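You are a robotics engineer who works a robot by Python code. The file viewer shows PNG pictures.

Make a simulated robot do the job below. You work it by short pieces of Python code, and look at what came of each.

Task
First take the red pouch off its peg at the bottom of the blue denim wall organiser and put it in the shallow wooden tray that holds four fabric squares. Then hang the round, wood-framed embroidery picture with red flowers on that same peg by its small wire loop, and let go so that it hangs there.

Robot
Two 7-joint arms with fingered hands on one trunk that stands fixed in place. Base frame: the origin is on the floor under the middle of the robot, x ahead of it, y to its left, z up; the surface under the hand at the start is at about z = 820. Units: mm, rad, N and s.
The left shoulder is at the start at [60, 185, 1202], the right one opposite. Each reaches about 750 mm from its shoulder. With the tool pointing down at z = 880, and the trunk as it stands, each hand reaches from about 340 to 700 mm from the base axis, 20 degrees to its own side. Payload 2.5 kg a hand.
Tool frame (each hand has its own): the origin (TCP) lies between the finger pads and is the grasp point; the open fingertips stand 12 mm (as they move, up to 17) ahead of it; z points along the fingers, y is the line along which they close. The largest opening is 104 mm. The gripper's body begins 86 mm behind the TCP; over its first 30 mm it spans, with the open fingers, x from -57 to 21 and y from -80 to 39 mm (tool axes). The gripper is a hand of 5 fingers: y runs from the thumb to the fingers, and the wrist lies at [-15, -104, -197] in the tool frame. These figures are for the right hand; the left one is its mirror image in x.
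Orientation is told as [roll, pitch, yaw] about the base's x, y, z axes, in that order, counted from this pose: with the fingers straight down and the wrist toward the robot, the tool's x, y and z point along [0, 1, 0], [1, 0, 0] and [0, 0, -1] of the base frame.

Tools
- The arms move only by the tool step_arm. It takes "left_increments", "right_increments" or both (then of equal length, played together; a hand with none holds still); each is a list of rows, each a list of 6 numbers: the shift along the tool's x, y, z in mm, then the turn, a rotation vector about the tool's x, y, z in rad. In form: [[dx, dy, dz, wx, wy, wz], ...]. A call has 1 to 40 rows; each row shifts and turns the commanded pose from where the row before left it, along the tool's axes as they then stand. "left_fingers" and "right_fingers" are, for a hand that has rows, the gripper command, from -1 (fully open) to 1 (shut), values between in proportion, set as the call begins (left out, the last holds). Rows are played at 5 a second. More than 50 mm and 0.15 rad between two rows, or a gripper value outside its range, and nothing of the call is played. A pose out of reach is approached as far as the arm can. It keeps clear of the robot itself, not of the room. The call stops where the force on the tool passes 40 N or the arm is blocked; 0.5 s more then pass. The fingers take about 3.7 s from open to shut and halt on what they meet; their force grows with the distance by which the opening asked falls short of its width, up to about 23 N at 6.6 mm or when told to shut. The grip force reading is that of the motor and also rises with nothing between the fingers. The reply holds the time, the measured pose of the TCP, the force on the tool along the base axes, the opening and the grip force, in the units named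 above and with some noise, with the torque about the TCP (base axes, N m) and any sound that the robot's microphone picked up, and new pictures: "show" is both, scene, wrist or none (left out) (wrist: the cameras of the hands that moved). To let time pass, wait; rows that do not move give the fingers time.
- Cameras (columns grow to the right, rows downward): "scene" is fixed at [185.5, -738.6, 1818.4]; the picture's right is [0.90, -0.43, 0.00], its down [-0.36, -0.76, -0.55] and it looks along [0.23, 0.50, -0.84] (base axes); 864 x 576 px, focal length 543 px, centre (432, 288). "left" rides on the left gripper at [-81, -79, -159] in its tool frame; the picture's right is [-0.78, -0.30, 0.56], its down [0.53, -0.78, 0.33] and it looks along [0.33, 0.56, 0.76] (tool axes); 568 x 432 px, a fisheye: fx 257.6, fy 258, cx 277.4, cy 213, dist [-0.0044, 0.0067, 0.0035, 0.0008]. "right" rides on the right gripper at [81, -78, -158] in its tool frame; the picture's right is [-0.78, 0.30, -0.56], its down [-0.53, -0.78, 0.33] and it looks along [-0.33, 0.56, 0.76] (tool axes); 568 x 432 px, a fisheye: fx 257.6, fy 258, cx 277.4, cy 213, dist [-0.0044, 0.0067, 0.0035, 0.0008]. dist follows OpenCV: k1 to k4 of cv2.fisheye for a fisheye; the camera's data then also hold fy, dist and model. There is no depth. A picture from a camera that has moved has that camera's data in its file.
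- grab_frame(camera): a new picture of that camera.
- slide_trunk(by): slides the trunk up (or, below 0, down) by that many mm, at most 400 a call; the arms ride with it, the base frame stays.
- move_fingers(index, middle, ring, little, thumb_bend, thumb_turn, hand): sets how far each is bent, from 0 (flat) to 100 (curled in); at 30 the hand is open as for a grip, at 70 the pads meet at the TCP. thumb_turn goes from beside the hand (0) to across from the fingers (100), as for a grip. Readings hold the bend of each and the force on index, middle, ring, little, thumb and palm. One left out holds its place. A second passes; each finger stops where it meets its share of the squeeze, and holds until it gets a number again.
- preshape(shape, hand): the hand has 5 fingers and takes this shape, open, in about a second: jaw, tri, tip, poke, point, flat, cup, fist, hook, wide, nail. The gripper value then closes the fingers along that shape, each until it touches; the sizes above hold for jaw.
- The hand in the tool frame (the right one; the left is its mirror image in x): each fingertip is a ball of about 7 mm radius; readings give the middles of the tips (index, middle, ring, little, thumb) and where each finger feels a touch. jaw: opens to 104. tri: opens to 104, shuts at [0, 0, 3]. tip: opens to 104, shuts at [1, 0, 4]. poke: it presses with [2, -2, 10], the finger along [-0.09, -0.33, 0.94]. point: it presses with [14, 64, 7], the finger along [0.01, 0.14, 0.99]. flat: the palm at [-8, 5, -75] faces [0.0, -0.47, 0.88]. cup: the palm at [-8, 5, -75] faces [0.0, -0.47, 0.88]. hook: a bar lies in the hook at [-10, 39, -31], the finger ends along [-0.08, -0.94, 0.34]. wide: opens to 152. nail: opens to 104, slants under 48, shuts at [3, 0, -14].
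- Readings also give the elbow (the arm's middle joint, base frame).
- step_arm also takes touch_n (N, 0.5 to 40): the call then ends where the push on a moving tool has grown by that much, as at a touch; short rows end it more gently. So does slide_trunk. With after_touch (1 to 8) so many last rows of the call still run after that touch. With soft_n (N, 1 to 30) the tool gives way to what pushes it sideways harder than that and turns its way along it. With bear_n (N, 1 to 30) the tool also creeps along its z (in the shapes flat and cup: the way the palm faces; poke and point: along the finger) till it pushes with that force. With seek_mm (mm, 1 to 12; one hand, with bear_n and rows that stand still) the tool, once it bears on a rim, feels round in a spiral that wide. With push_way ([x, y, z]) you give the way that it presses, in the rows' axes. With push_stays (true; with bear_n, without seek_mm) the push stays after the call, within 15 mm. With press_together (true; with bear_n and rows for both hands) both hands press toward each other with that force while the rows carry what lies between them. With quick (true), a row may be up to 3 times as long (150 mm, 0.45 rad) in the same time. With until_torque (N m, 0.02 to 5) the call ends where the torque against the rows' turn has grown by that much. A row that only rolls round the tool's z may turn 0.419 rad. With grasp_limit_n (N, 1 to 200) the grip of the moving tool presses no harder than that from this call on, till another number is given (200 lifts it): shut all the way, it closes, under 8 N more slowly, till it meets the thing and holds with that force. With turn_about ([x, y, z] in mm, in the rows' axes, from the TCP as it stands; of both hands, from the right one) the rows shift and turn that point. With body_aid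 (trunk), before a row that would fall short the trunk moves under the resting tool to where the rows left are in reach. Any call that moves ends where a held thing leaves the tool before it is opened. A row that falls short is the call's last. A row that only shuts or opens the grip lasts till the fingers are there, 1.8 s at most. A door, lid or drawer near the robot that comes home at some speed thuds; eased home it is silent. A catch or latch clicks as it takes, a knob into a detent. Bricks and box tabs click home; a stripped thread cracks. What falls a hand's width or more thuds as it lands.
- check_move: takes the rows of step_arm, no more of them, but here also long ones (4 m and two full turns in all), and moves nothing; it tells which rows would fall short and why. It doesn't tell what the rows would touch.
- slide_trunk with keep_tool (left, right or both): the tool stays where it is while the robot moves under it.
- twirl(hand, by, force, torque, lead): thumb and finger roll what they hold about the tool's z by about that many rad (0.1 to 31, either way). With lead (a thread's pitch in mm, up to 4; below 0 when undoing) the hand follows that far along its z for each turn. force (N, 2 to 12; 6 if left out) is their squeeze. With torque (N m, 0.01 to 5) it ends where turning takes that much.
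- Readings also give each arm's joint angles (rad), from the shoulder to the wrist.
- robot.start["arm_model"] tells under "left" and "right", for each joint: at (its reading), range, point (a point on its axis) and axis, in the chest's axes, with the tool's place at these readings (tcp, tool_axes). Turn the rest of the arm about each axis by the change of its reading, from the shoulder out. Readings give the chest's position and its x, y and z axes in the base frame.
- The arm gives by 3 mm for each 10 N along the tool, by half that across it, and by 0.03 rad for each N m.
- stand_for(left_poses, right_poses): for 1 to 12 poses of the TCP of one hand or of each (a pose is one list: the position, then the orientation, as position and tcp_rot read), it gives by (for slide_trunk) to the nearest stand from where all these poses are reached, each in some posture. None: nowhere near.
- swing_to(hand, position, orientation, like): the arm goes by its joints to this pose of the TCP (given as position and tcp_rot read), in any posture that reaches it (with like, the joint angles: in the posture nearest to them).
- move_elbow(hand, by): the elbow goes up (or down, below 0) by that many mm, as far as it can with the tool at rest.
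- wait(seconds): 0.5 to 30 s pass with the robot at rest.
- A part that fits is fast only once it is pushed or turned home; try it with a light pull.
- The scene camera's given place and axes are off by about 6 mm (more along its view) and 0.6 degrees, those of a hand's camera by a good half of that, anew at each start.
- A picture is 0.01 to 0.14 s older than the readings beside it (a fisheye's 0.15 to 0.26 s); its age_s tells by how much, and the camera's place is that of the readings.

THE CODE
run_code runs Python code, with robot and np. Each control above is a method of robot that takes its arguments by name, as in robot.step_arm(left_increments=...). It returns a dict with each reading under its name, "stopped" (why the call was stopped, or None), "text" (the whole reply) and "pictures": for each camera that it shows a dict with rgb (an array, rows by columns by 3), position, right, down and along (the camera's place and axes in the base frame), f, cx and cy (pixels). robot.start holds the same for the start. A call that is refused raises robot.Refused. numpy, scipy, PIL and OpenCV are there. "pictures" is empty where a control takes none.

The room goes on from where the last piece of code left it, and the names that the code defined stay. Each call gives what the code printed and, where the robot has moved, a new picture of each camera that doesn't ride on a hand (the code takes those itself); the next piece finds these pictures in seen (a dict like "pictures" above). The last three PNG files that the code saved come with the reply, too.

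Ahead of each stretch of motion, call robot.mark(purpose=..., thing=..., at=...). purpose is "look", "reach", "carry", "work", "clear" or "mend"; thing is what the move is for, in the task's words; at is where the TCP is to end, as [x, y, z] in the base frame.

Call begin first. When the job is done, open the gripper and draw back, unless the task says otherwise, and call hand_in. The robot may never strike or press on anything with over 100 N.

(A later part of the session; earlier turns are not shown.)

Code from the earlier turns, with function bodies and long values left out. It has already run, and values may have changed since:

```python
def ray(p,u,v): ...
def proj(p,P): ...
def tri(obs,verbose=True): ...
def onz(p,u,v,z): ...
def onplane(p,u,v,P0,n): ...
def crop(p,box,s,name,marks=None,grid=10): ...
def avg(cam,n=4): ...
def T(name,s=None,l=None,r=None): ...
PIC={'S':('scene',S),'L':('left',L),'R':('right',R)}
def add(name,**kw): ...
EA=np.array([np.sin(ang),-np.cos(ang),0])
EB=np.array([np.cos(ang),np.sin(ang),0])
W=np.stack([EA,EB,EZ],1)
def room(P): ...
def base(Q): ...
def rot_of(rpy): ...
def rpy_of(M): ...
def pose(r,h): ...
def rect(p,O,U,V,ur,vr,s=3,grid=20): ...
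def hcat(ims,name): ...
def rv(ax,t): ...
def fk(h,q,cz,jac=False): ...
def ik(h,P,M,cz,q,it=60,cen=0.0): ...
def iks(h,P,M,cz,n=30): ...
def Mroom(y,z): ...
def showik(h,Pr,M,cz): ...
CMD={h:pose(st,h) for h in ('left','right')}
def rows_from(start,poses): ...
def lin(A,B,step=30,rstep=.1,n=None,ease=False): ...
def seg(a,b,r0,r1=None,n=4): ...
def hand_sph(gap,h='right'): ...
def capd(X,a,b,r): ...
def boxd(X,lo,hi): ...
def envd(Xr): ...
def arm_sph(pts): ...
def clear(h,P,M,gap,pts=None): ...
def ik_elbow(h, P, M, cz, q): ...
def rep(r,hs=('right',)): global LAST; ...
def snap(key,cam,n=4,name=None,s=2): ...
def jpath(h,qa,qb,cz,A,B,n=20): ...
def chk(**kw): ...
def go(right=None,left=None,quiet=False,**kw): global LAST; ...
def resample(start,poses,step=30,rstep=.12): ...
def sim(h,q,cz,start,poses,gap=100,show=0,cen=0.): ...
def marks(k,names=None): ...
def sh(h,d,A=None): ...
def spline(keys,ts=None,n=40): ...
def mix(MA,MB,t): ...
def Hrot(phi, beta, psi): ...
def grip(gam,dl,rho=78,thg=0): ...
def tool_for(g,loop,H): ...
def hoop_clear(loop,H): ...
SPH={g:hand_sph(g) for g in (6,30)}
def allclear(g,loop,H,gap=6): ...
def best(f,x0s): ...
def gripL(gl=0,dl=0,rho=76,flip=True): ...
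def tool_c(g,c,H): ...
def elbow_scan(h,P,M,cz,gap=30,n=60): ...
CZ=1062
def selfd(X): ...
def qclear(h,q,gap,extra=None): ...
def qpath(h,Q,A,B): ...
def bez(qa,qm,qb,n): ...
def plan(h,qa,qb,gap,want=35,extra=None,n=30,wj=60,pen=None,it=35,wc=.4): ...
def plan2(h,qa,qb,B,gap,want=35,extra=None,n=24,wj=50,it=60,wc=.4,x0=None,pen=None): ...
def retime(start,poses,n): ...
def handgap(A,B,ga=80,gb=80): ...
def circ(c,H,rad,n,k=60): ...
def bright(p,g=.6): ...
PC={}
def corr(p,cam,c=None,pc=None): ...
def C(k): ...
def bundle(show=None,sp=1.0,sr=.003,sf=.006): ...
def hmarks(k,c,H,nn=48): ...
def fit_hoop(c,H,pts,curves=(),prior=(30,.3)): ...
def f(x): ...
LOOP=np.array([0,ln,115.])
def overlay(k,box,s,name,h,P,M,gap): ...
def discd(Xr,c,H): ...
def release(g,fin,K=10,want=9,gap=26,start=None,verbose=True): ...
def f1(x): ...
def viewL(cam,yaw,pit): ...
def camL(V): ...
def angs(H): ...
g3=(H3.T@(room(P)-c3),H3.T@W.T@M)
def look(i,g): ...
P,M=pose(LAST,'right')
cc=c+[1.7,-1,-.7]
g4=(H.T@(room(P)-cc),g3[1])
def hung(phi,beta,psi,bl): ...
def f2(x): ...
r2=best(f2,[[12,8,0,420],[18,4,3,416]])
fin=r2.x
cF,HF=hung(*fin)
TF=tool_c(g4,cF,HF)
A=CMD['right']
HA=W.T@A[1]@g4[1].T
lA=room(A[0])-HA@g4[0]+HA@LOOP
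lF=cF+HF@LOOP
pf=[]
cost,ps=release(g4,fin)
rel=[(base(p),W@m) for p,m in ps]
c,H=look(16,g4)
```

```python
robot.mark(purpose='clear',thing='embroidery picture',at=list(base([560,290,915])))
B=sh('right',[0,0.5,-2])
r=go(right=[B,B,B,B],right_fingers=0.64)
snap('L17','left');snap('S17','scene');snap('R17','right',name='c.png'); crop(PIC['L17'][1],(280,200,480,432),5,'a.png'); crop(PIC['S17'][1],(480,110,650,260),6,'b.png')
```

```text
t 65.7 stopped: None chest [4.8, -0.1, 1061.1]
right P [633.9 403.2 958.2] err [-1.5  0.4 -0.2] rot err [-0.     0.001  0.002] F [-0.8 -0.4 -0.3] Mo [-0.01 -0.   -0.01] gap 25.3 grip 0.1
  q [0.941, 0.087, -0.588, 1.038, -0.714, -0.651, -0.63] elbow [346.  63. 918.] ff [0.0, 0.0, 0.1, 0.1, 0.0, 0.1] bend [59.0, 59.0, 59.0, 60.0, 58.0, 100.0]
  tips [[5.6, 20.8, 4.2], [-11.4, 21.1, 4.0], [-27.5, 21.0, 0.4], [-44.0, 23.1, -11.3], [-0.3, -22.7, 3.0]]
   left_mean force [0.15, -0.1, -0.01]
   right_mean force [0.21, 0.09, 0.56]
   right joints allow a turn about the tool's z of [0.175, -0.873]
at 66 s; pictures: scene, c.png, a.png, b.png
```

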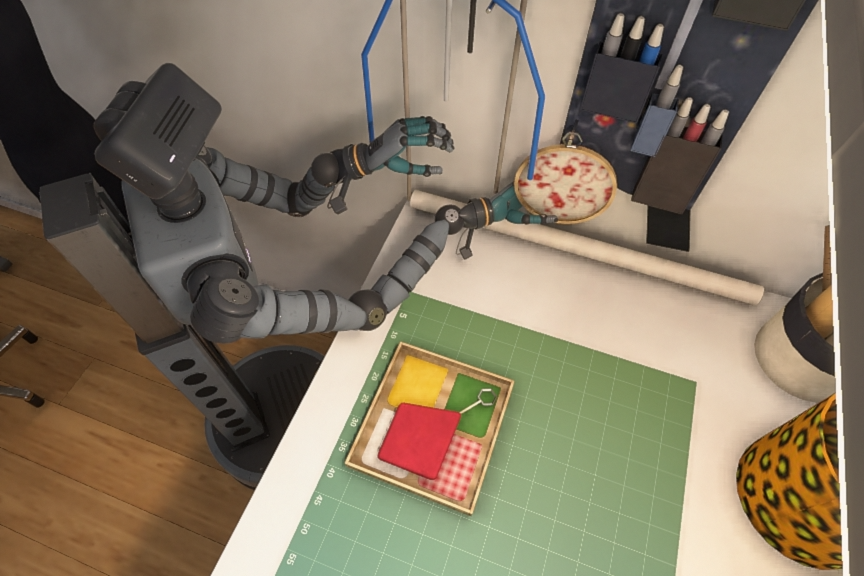

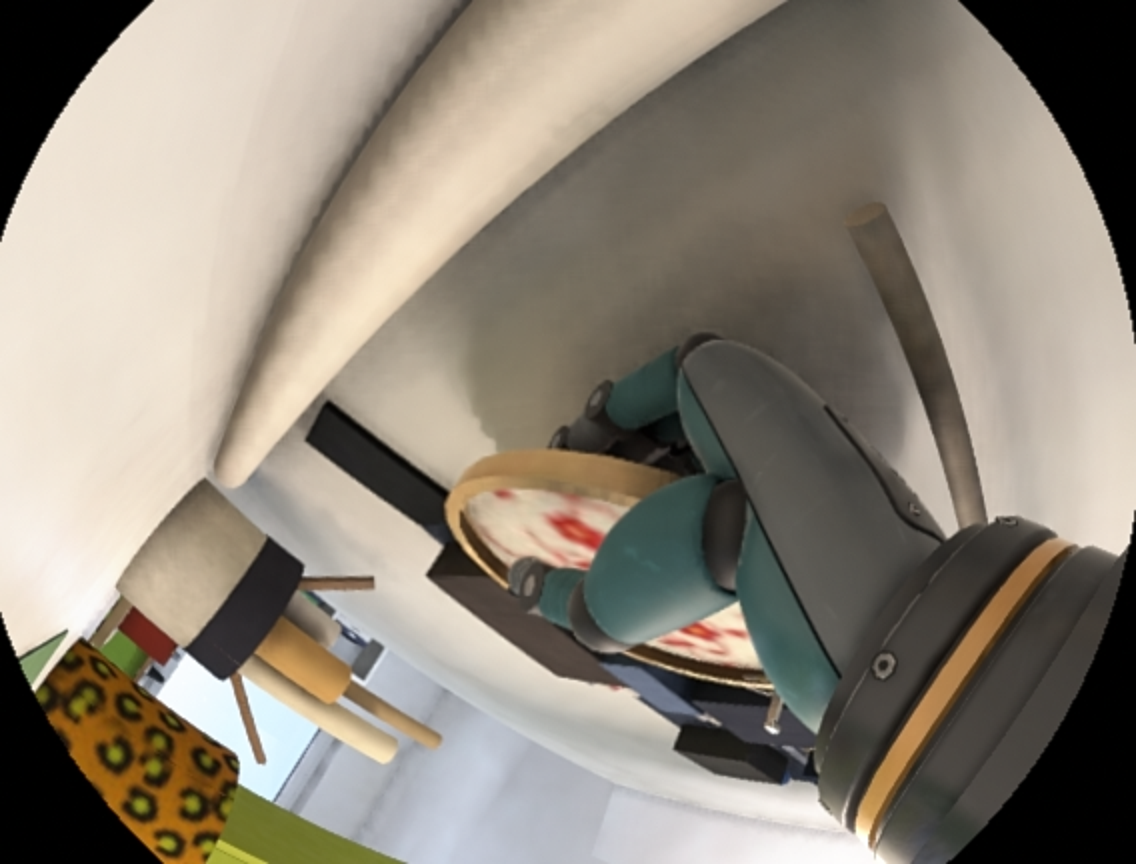

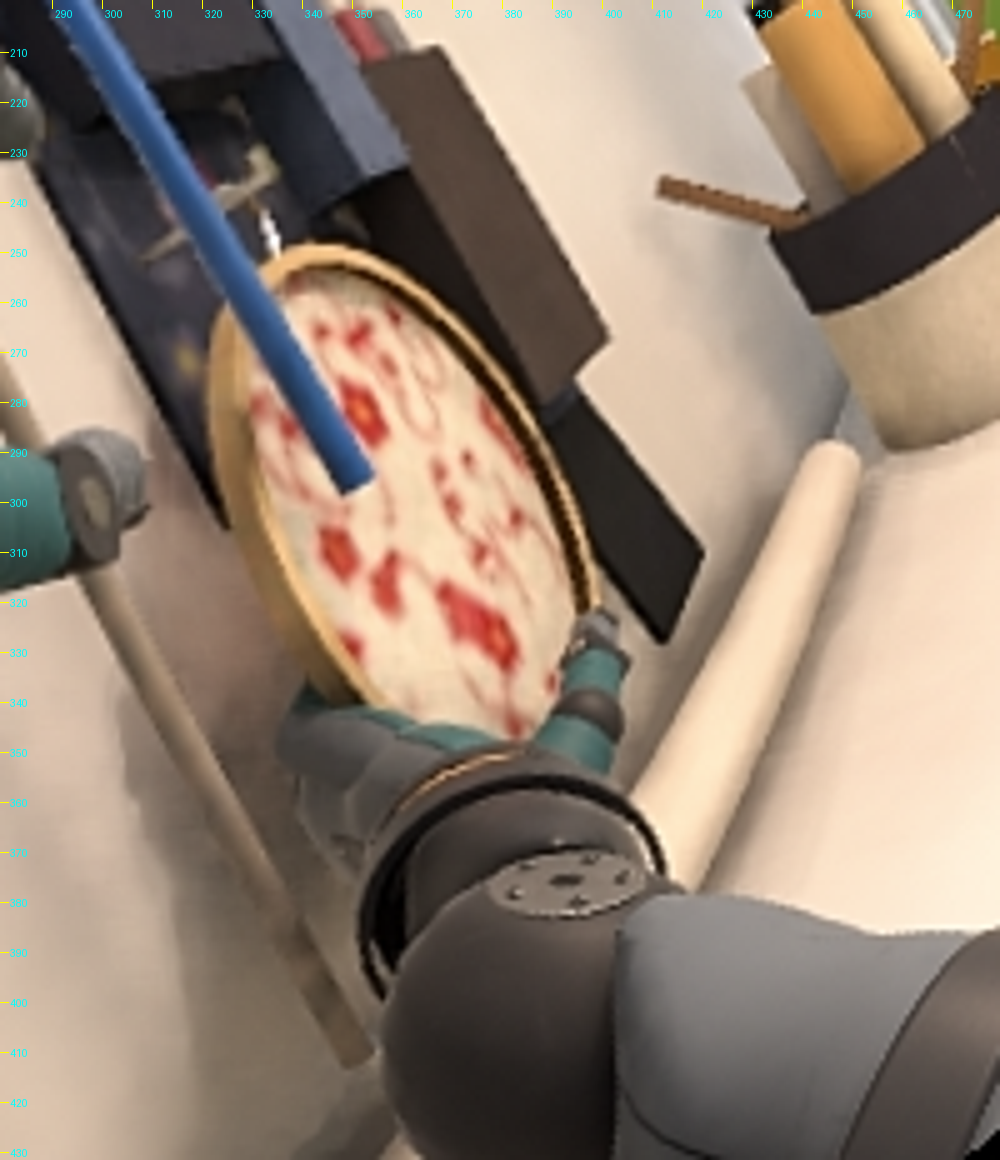

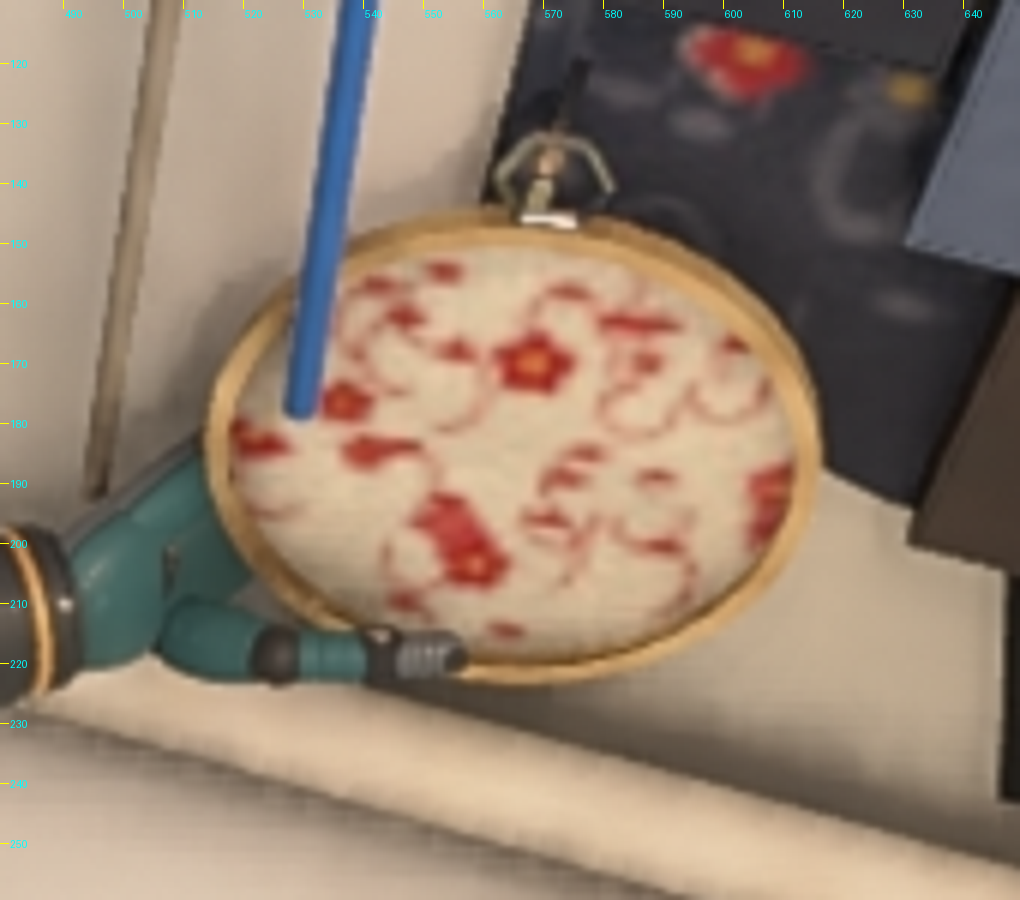

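```python
PC['L17']=PC['L13']
c5,H5=fit_hoop(*hung(7,1,0,415),{'S17':dict(fl1=(568.5,169.8),fl2=(536.7,176.5),fl3=(558.7,203.5),dot=(564,214.6),dot2=(553.3,154.6)),'L17':dict(fl1=(351.8,281.3),fl2=(347.3,310.3),fl3=(379,327.5),dot=(390,336),dot3=(358.7,262.8))})
print(c5,c5+H5@LOOP,angs(H5))
a5=angs(H5); bl=(c5+H5@(LOOP+[0,0,10]))[1]; A=CMD['right']
cost,ps=release(g4,(*a5,bl),start=(room(A[0]),W.T@A[1]),want=10); rel=[(base(p),W@m) for p,m in ps]
E=rel[-1]; out=[sh('right',d,E) for d in ([-4,-12,0],[-10,-32,2],[-18,-58,7],[-27,-85,16],[-35,-108,27],[-40,-120,34])]
cE,HE=hung(0,0,0,bl); S_=SPH[26][0]
for p,m in out: print(room(p).round(0),clear('right',p,m,26),(discd(room(p+S_[:,:3]@m.T),cE,HE)-S_[:,3]).min().round(1))
print(sim('right',LAST['right_joint angles'],CZ,A,rel+out,26,show=7)); chk(right=rel+out);
```

```text
res px [-0.   0.9 -0.1  0.5 -0.1  0.8  0.1  0.8  0.5  0.4 -0.1  0.5 -1.  -0.4 -0.3 -0.1 -0.5  0.1 -0.9 -0.9]
[ 638.806  408.954 1024.159] [ 629.157  412.517 1138.711] [4.6 3.1 5.2]
[634. 404. 946.] [0.98 0.08 0.18] [-0.04  0.97 -0.24] (np.float64(9.3), 'back', 'dowR') disc 3.6
[633. 406. 938.] [0.97 0.15 0.19] [-0.09  0.95 -0.31] (np.float64(10.0), 'cam', 'table') disc 4.0
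[632. 407. 931.] [0.96 0.21 0.18] [-0.13  0.92 -0.37] (np.float64(10.9), 'lit', 'wall') disc 3.9
[630. 407. 925.] [0.95 0.26 0.16] [-0.17  0.88 -0.43] (np.float64(10.0), 'back', 'dowR') disc 6.4
[628. 406. 921.] [0.94 0.31 0.13] [-0.21  0.85 -0.49] (np.float64(9.9), 'back', 'dowR') disc 4.0
[627. 404. 917.] [0.93 0.36 0.11] [-0.25  0.8  -0.54] (np.float64(10.8), 'back', 'dowR') disc 3.9
[625. 402. 913.] [0.91 0.4  0.08] [-0.28  0.75 -0.59] (np.float64(10.7), 'lit', 'dowR') disc 4.6
[623. 399. 910.] [0.9  0.44 0.06] [-0.31  0.71 -0.64] (np.float64(9.9), 'lit', 'dowR') disc 3.9
[620. 396. 906.] [0.88 0.48 0.03] [-0.33  0.66 -0.68] (np.float64(9.8), 'idx', 'roll') disc 3.9
[617. 394. 902.] [0.86 0.5  0.02] [-0.34  0.61 -0.71] (np.float64(9.9), 'idx', 'roll') disc 8.6
[613. 382. 902.] (np.float64(17.8), 'lit', 'dowR') 9.3
[607. 362. 904.] (np.float64(29.9), 'lit', 'dowR') 16.4
[599. 336. 909.] (np.float64(43.1), 'idx', 'table') 38.2
[590. 309. 918.] (np.float64(52.1), 'idx', 'table') 63.5
[582. 286. 929.] (np.float64(63.1), 'idx', 'table') 85.8
[577. 274. 936.] (np.float64(70.1), 'idx', 'table') 97.6
[635. 403. 955.] [ 0.93  0.1  -0.6   1.05 -0.7  -0.63 -0.65] elb [346.  60. 916.] (np.float64(9.1), 'back', 'dowR') 0.1
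[633. 406. 935.] [ 0.92  0.22 -0.71  1.1  -0.45 -0.56 -0.86] elb [363.  36. 915.] (np.float64(10.4), 'lit', 'wall') 0.2
[628. 406. 921.] [ 1.    0.35 -0.88  1.17 -0.06 -0.58 -1.11] elb [388.  15. 933.] (np.float64(9.9), 'back', 'dowR') 0.0
[624. 400. 911.] [ 1.1   0.47 -1.05  1.22  0.31 -0.61 -1.36] elb [409.  -3. 959.] (np.float64(10.1), 'lit', 'dowR') 0.2
[612. 379. 902.] [ 1.13  0.58 -1.13  1.35  0.5  -0.67 -1.5 ] elb [422. -30. 971.] (np.float64(19.1), 'lit', 'dowR') 0.2
[596. 328. 911.] [ 1.06  0.78 -1.1   1.65  0.48 -0.75 -1.43] elb [429. -84. 972.] (np.float64(45.7), 'idx', 'table') 0.1
[580. 280. 932.] [ 1.03  0.96 -1.06  1.89  0.51 -0.82 -1.38] elb [ 430. -132.  985.] (np.float64(66.4), 'idx', 'table') 0.1
[577. 274. 936.] [ 1.03  0.99 -1.05  1.92  0.52 -0.83 -1.37] elb [ 429. -138.  988.] (np.float64(70.1), 'idx', 'table') 0.1
(array([ 1.032,  0.986, -1.051,  1.925,  0.522, -0.829, -1.371]), (np.float64(9.1), 'back', 'dowR'), np.float64(0.2), array([ 429., -138.,  988.]))
every row is in reach
at 66 s; pictures: scene
```

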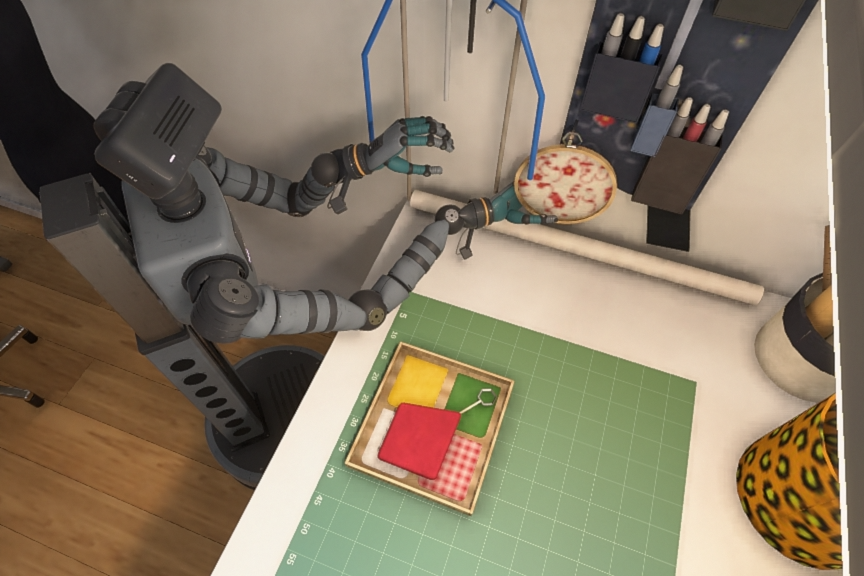

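```python
robot.mark(purpose='clear',thing='embroidery picture',at=list(out[-1][0]))
r=go(right=rel,touch_n=4)
snap('L18','left');snap('S18','scene');snap('R18','right',name='c.png'); crop(PIC['L18'][1],(280,200,480,432),5,'a.png'); crop(PIC['S18'][1],(480,110,650,260),6,'b.png')
```

```text
t 68.8 stopped: None chest [5.0, -1.6, 1062.3]
right P [616.8 391.9 901.3] err [-0.1 -1.8 -0.4] rot err [-0.002 -0.005 -0.001] F [ 0.3 -0.3  0.2] Mo [ 0.01 -0.04  0.02] gap 26.4 grip 0.0
  q [1.159, 0.532, -1.15, 1.265, 0.506, -0.641, -1.524] elbow [419. -13. 974.] ff [0.0, 0.0, 0.0, 0.1, 0.1, 0.0] bend [59.0, 59.0, 59.0, 59.0, 59.0, 100.0]
  tips [[5.6, 20.8, 4.2], [-11.6, 20.8, 4.4], [-27.5, 21.0, 0.4], [-44.0, 23.1, -11.3], [-0.2, -22.0, 2.6]]
   right joints allow a turn about the tool's z of [2.094, -1.745]
at 69 s; pictures: scene, c.png, a.png, b.png
```

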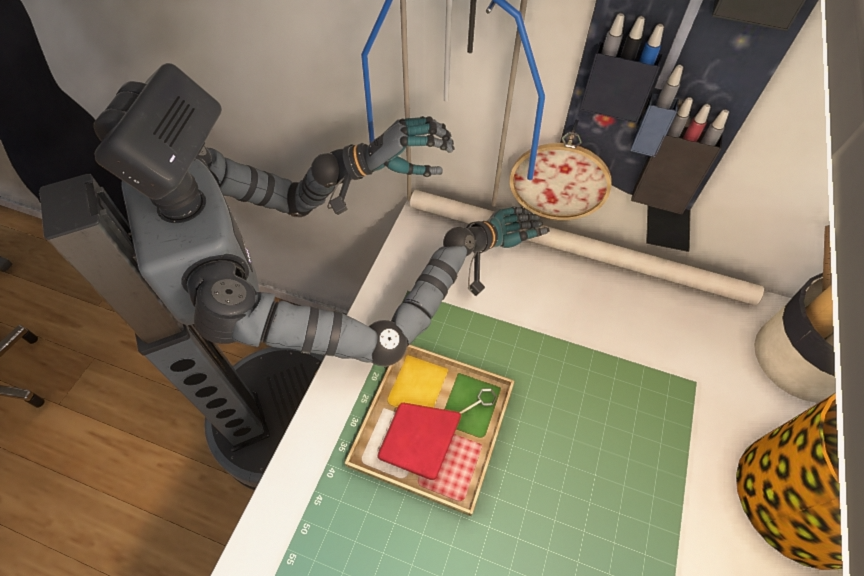

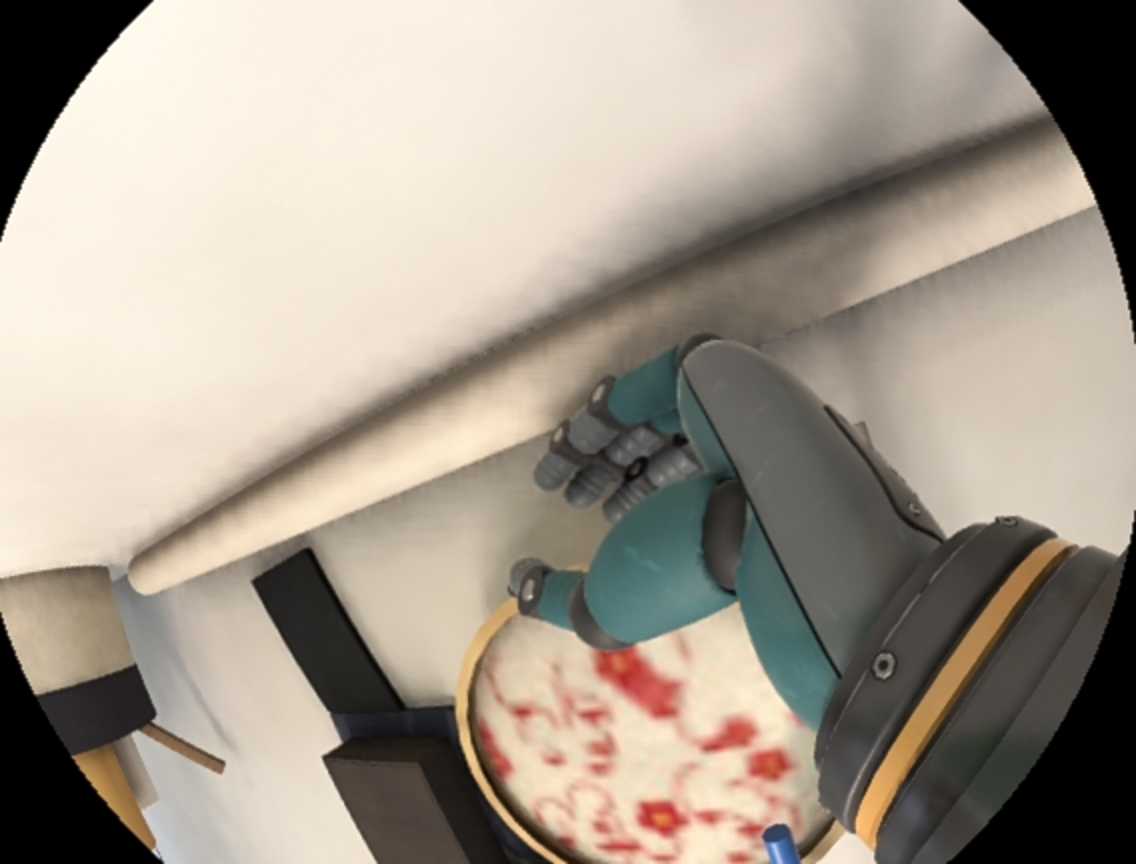

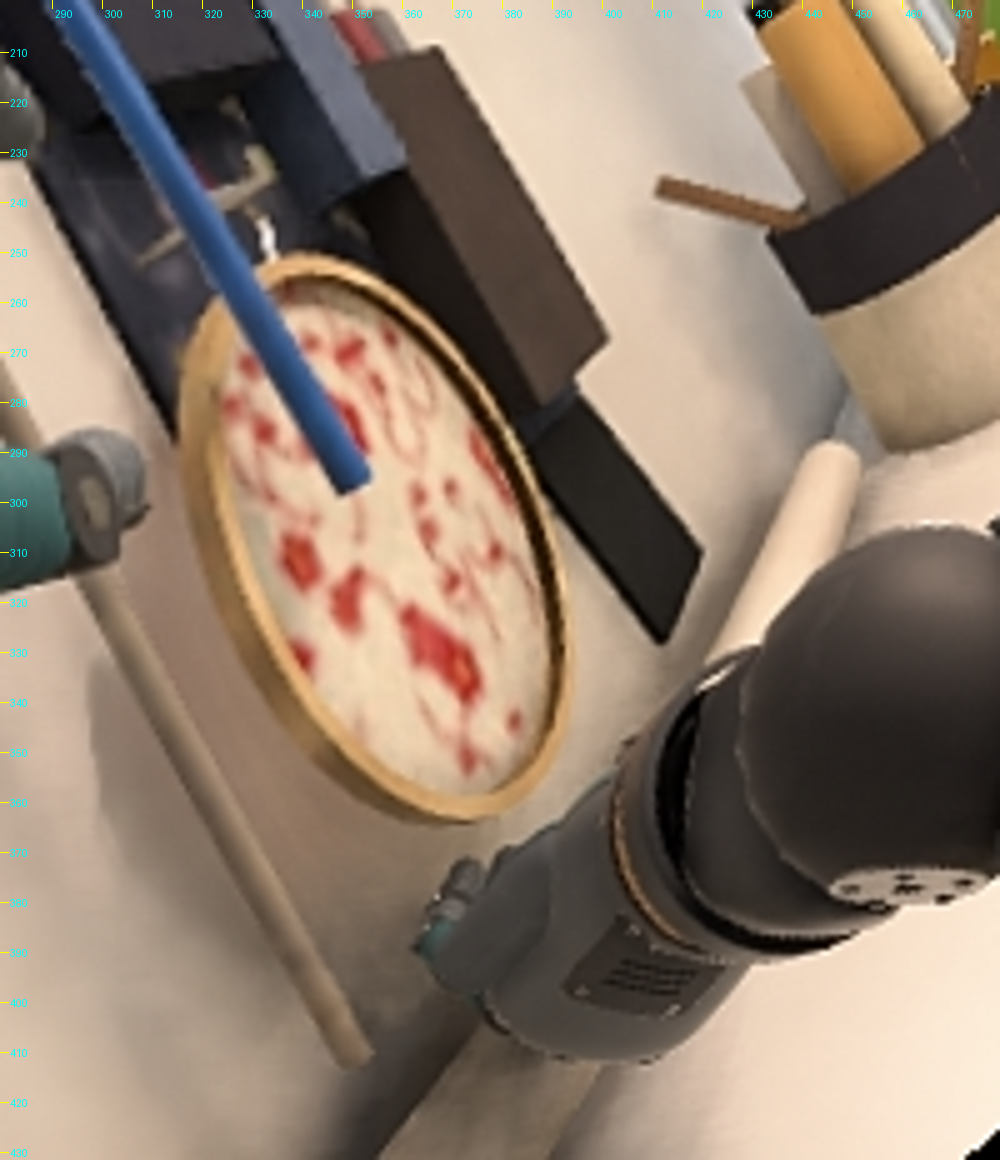

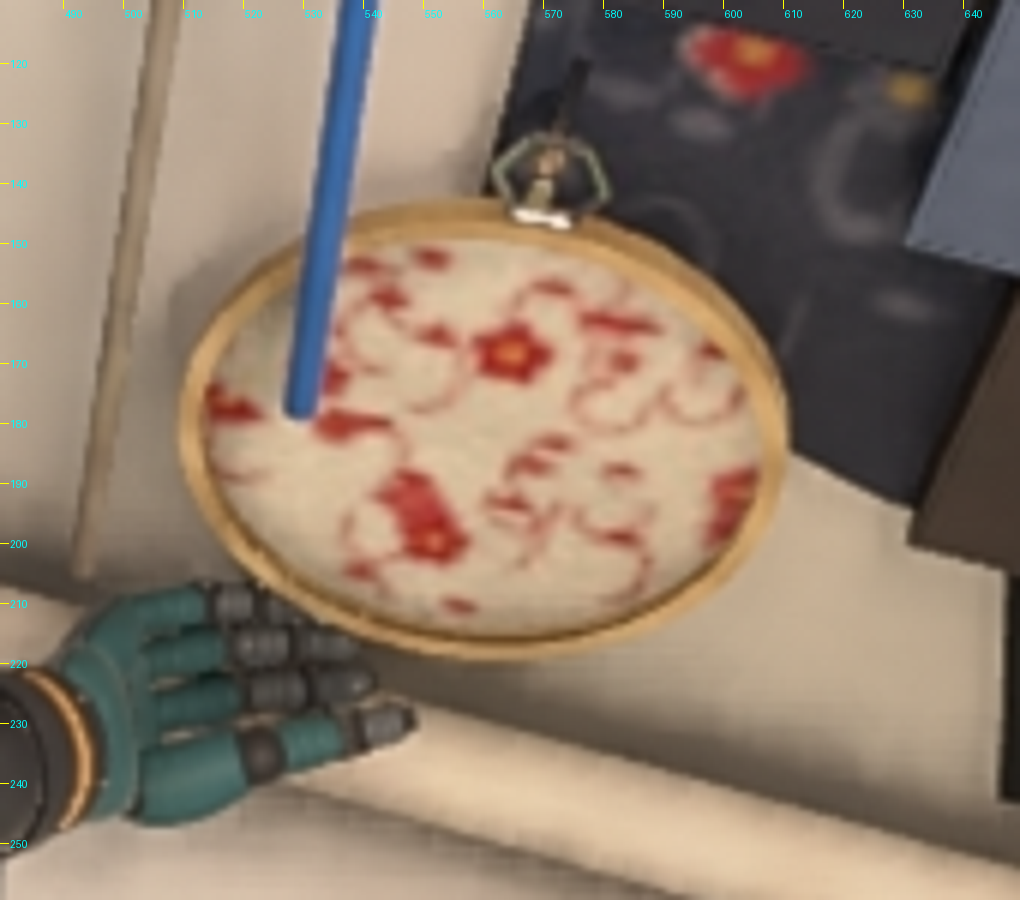

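```python
o2=out[3:]+[sh('right',[-46,-134,48],E),sh('right',[-50,-142,58],E)]
l2=lin(CMD['left'],sh('left',[-35,-20,-20]),n=len(o2),ease=True)
print([clear('right',p,m,104) for p,m in o2],sim('left',LAST['left_joint angles'],CZ,CMD['left'],l2,104))
robot.mark(purpose='clear',thing='embroidery picture',at=list(o2[-1][0]))
r=go(right=out[:3])
c=chk(right=o2,left=l2)
if not r['stopped'] and 'every row' in c['text']:
    r=go(right=o2,left=l2,right_fingers=-0.4,left_fingers=-1)
snap('L19','left',name='a.png');snap('S19','scene'); crop(PIC['S19'][1],(480,110,650,260),6,'b.png')
hcat([rect(C('S'),[0,0,832],EA,EB,(400,690),(-230,80),s=2),rect(C('S19'),[0,0,832],EA,EB,(400,690),(-230,80),s=2),rect(C('S18'),[0,0,832],EA,EB,(400,690),(-230,80),s=2)],'c.png')
```

```text
[(np.float64(35.9), 'idx', 'table'), (np.float64(46.9), 'idx', 'table'), (np.float64(53.9), 'idx', 'table'), (np.float64(67.9), 'idx', 'table'), (np.float64(77.9), 'idx', 'table')] (array([ 0.62 ,  0.048, -0.718,  2.277, -0.376, -0.947,  0.578]), (np.float64(59.8), 'lit', 'grey'), np.float64(0.1), array([ 33., 293., 851.]))
t 70.0 stopped: None chest [4.9, -1.7, 1062.3]
right P [600.1 336.3 909. ] err [1.1 0.6 0.3] rot err [-0.002 -0.004  0.001] F [ 0.4  0.6 -0.3] Mo [-0.    0.01 -0.01] gap 26.4 grip 0.1
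  q [1.075, 0.744, -1.108, 1.599, 0.469, -0.74, -1.433] elbow [425. -75. 969.] ff [0.1, 0.0, 0.0, 0.0, 0.0, 0.1] bend [59.0, 59.0, 59.0, 59.0, 59.0, 100.0]
  tips [[5.6, 20.8, 4.2], [-11.6, 20.8, 4.4], [-27.5, 21.0, 0.4], [-44.0, 23.1, -11.3], [-0.2, -22.0, 2.6]]
   right joints allow a turn about the tool's z of [3.316, -3.142]
every row is in reach
t 72.1 stopped: None chest [5.0, -2.2, 1061.6]
right P [565.8 252.4 959.4] err [-1.1  0.6 -0.3] rot err [-0.001 -0.003  0.001] F [-0.1 -0.   0. ] Mo [-0.01 -0.01  0.02] gap 107.7 grip 0.1
  q [1.061, 1.068, -1.033, 2.033, 0.579, -0.878, -1.363] elbow [ 425. -155.  999.] ff [0.0, 0.0, 0.1, 0.0, 0.1, 0.1] bend [31.0, 30.0, 29.0, 29.0, 35.0, 97.0]
  tips [[5.9, 59.1, 2.7], [-11.1, 60.1, 2.8], [-27.0, 60.7, 0.0], [-42.8, 59.8, -19.8], [-0.2, -60.9, 1.6]]
left P [ 377.2  289.4 1100.6] err [-2.2  1.   1.5] rot err [-0.005  0.001 -0.003] F [-0.   0.7  0.2] Mo [0.01 0.   0.01] gap 96.3 grip 0.0
  q [0.724, 0.155, -0.805, 2.278, -0.407, -1.009, 0.75] elbow [ 27. 325. 873.] ff [0.0, 0.0, 0.0, 0.0, 0.0, 0.0] bend [30.0, 30.0, 30.0, 30.0, 35.0, 97.0]
  tips [[-5.6, 58.2, 2.8], [11.1, 59.0, 3.4], [28.2, 60.3, 0.2], [42.6, 57.3, -19.2], [0.1, -59.7, 1.4]]
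   left joints allow a turn about the tool's z of [1.571, -0.349]
   right joints allow a turn about the tool's z of [2.443, -2.618]
at 74 s; pictures: scene, a.png, b.png, c.png
```

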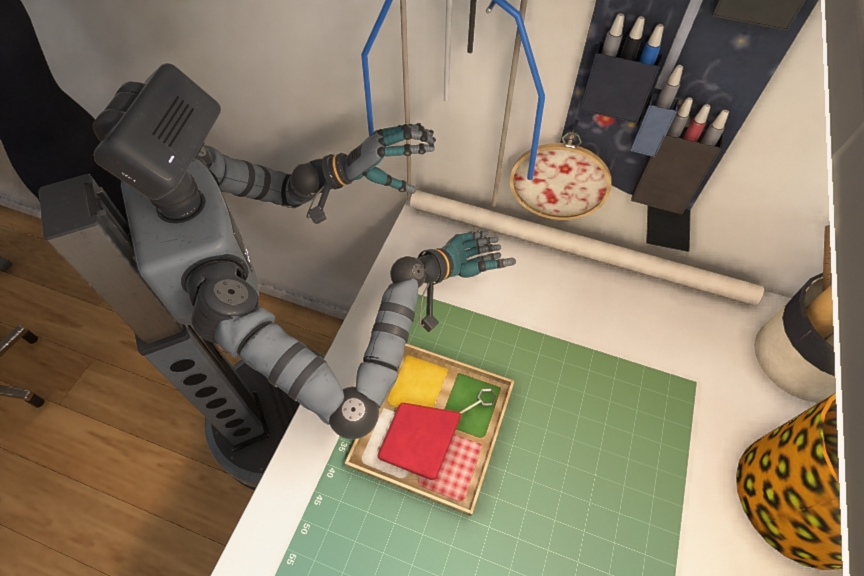

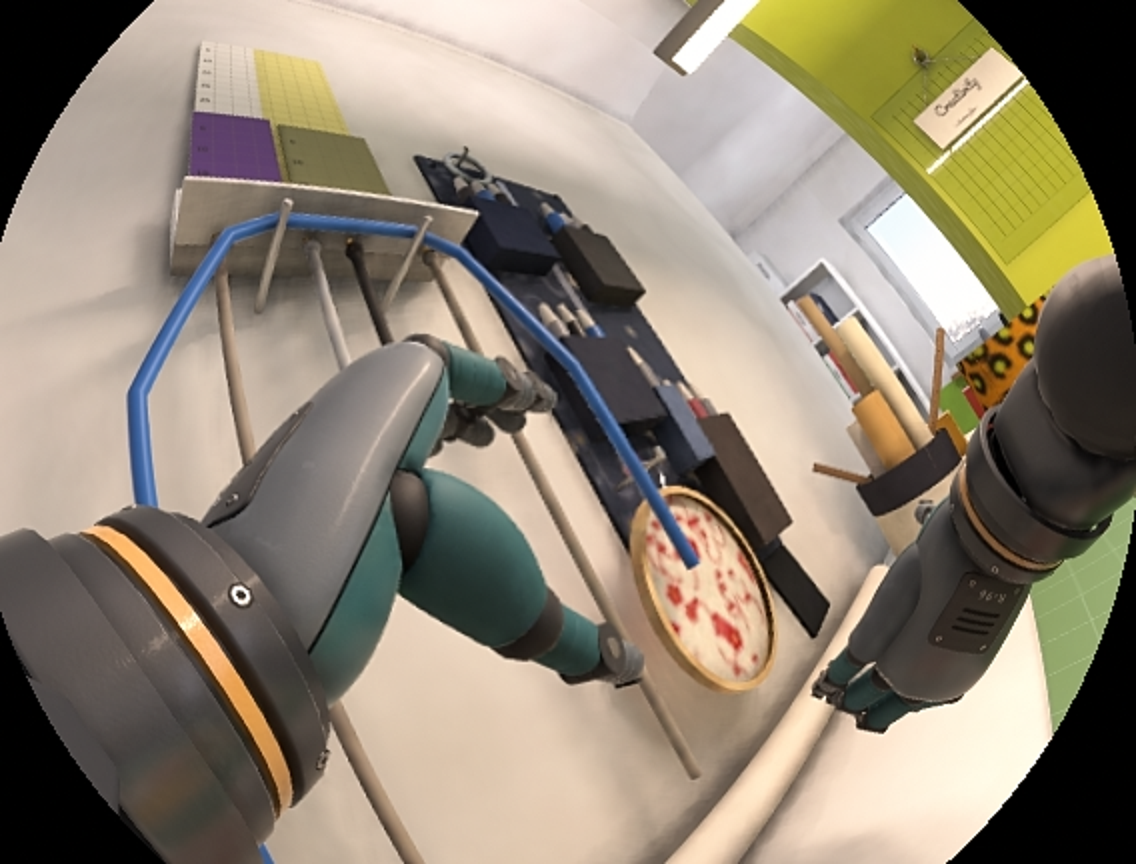

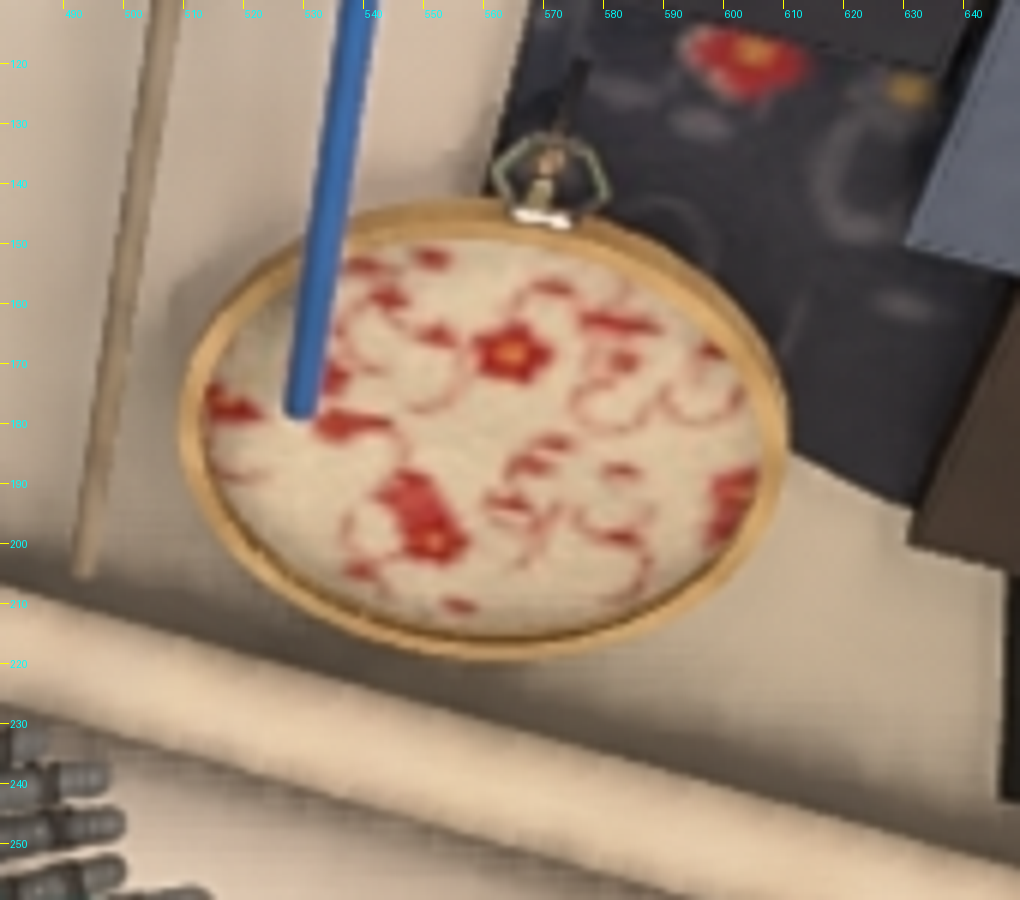

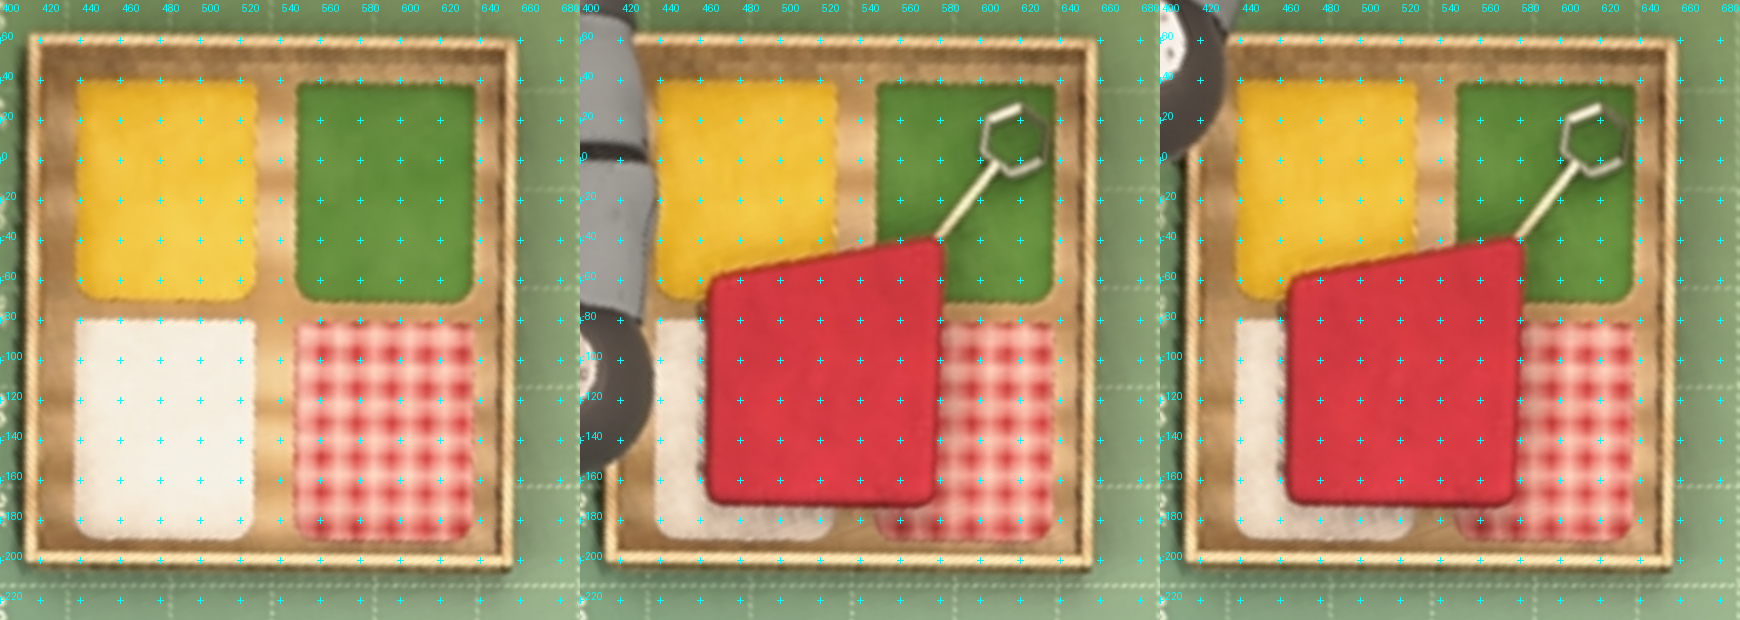

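Request:
hand_in()

```text
Handed in.
```

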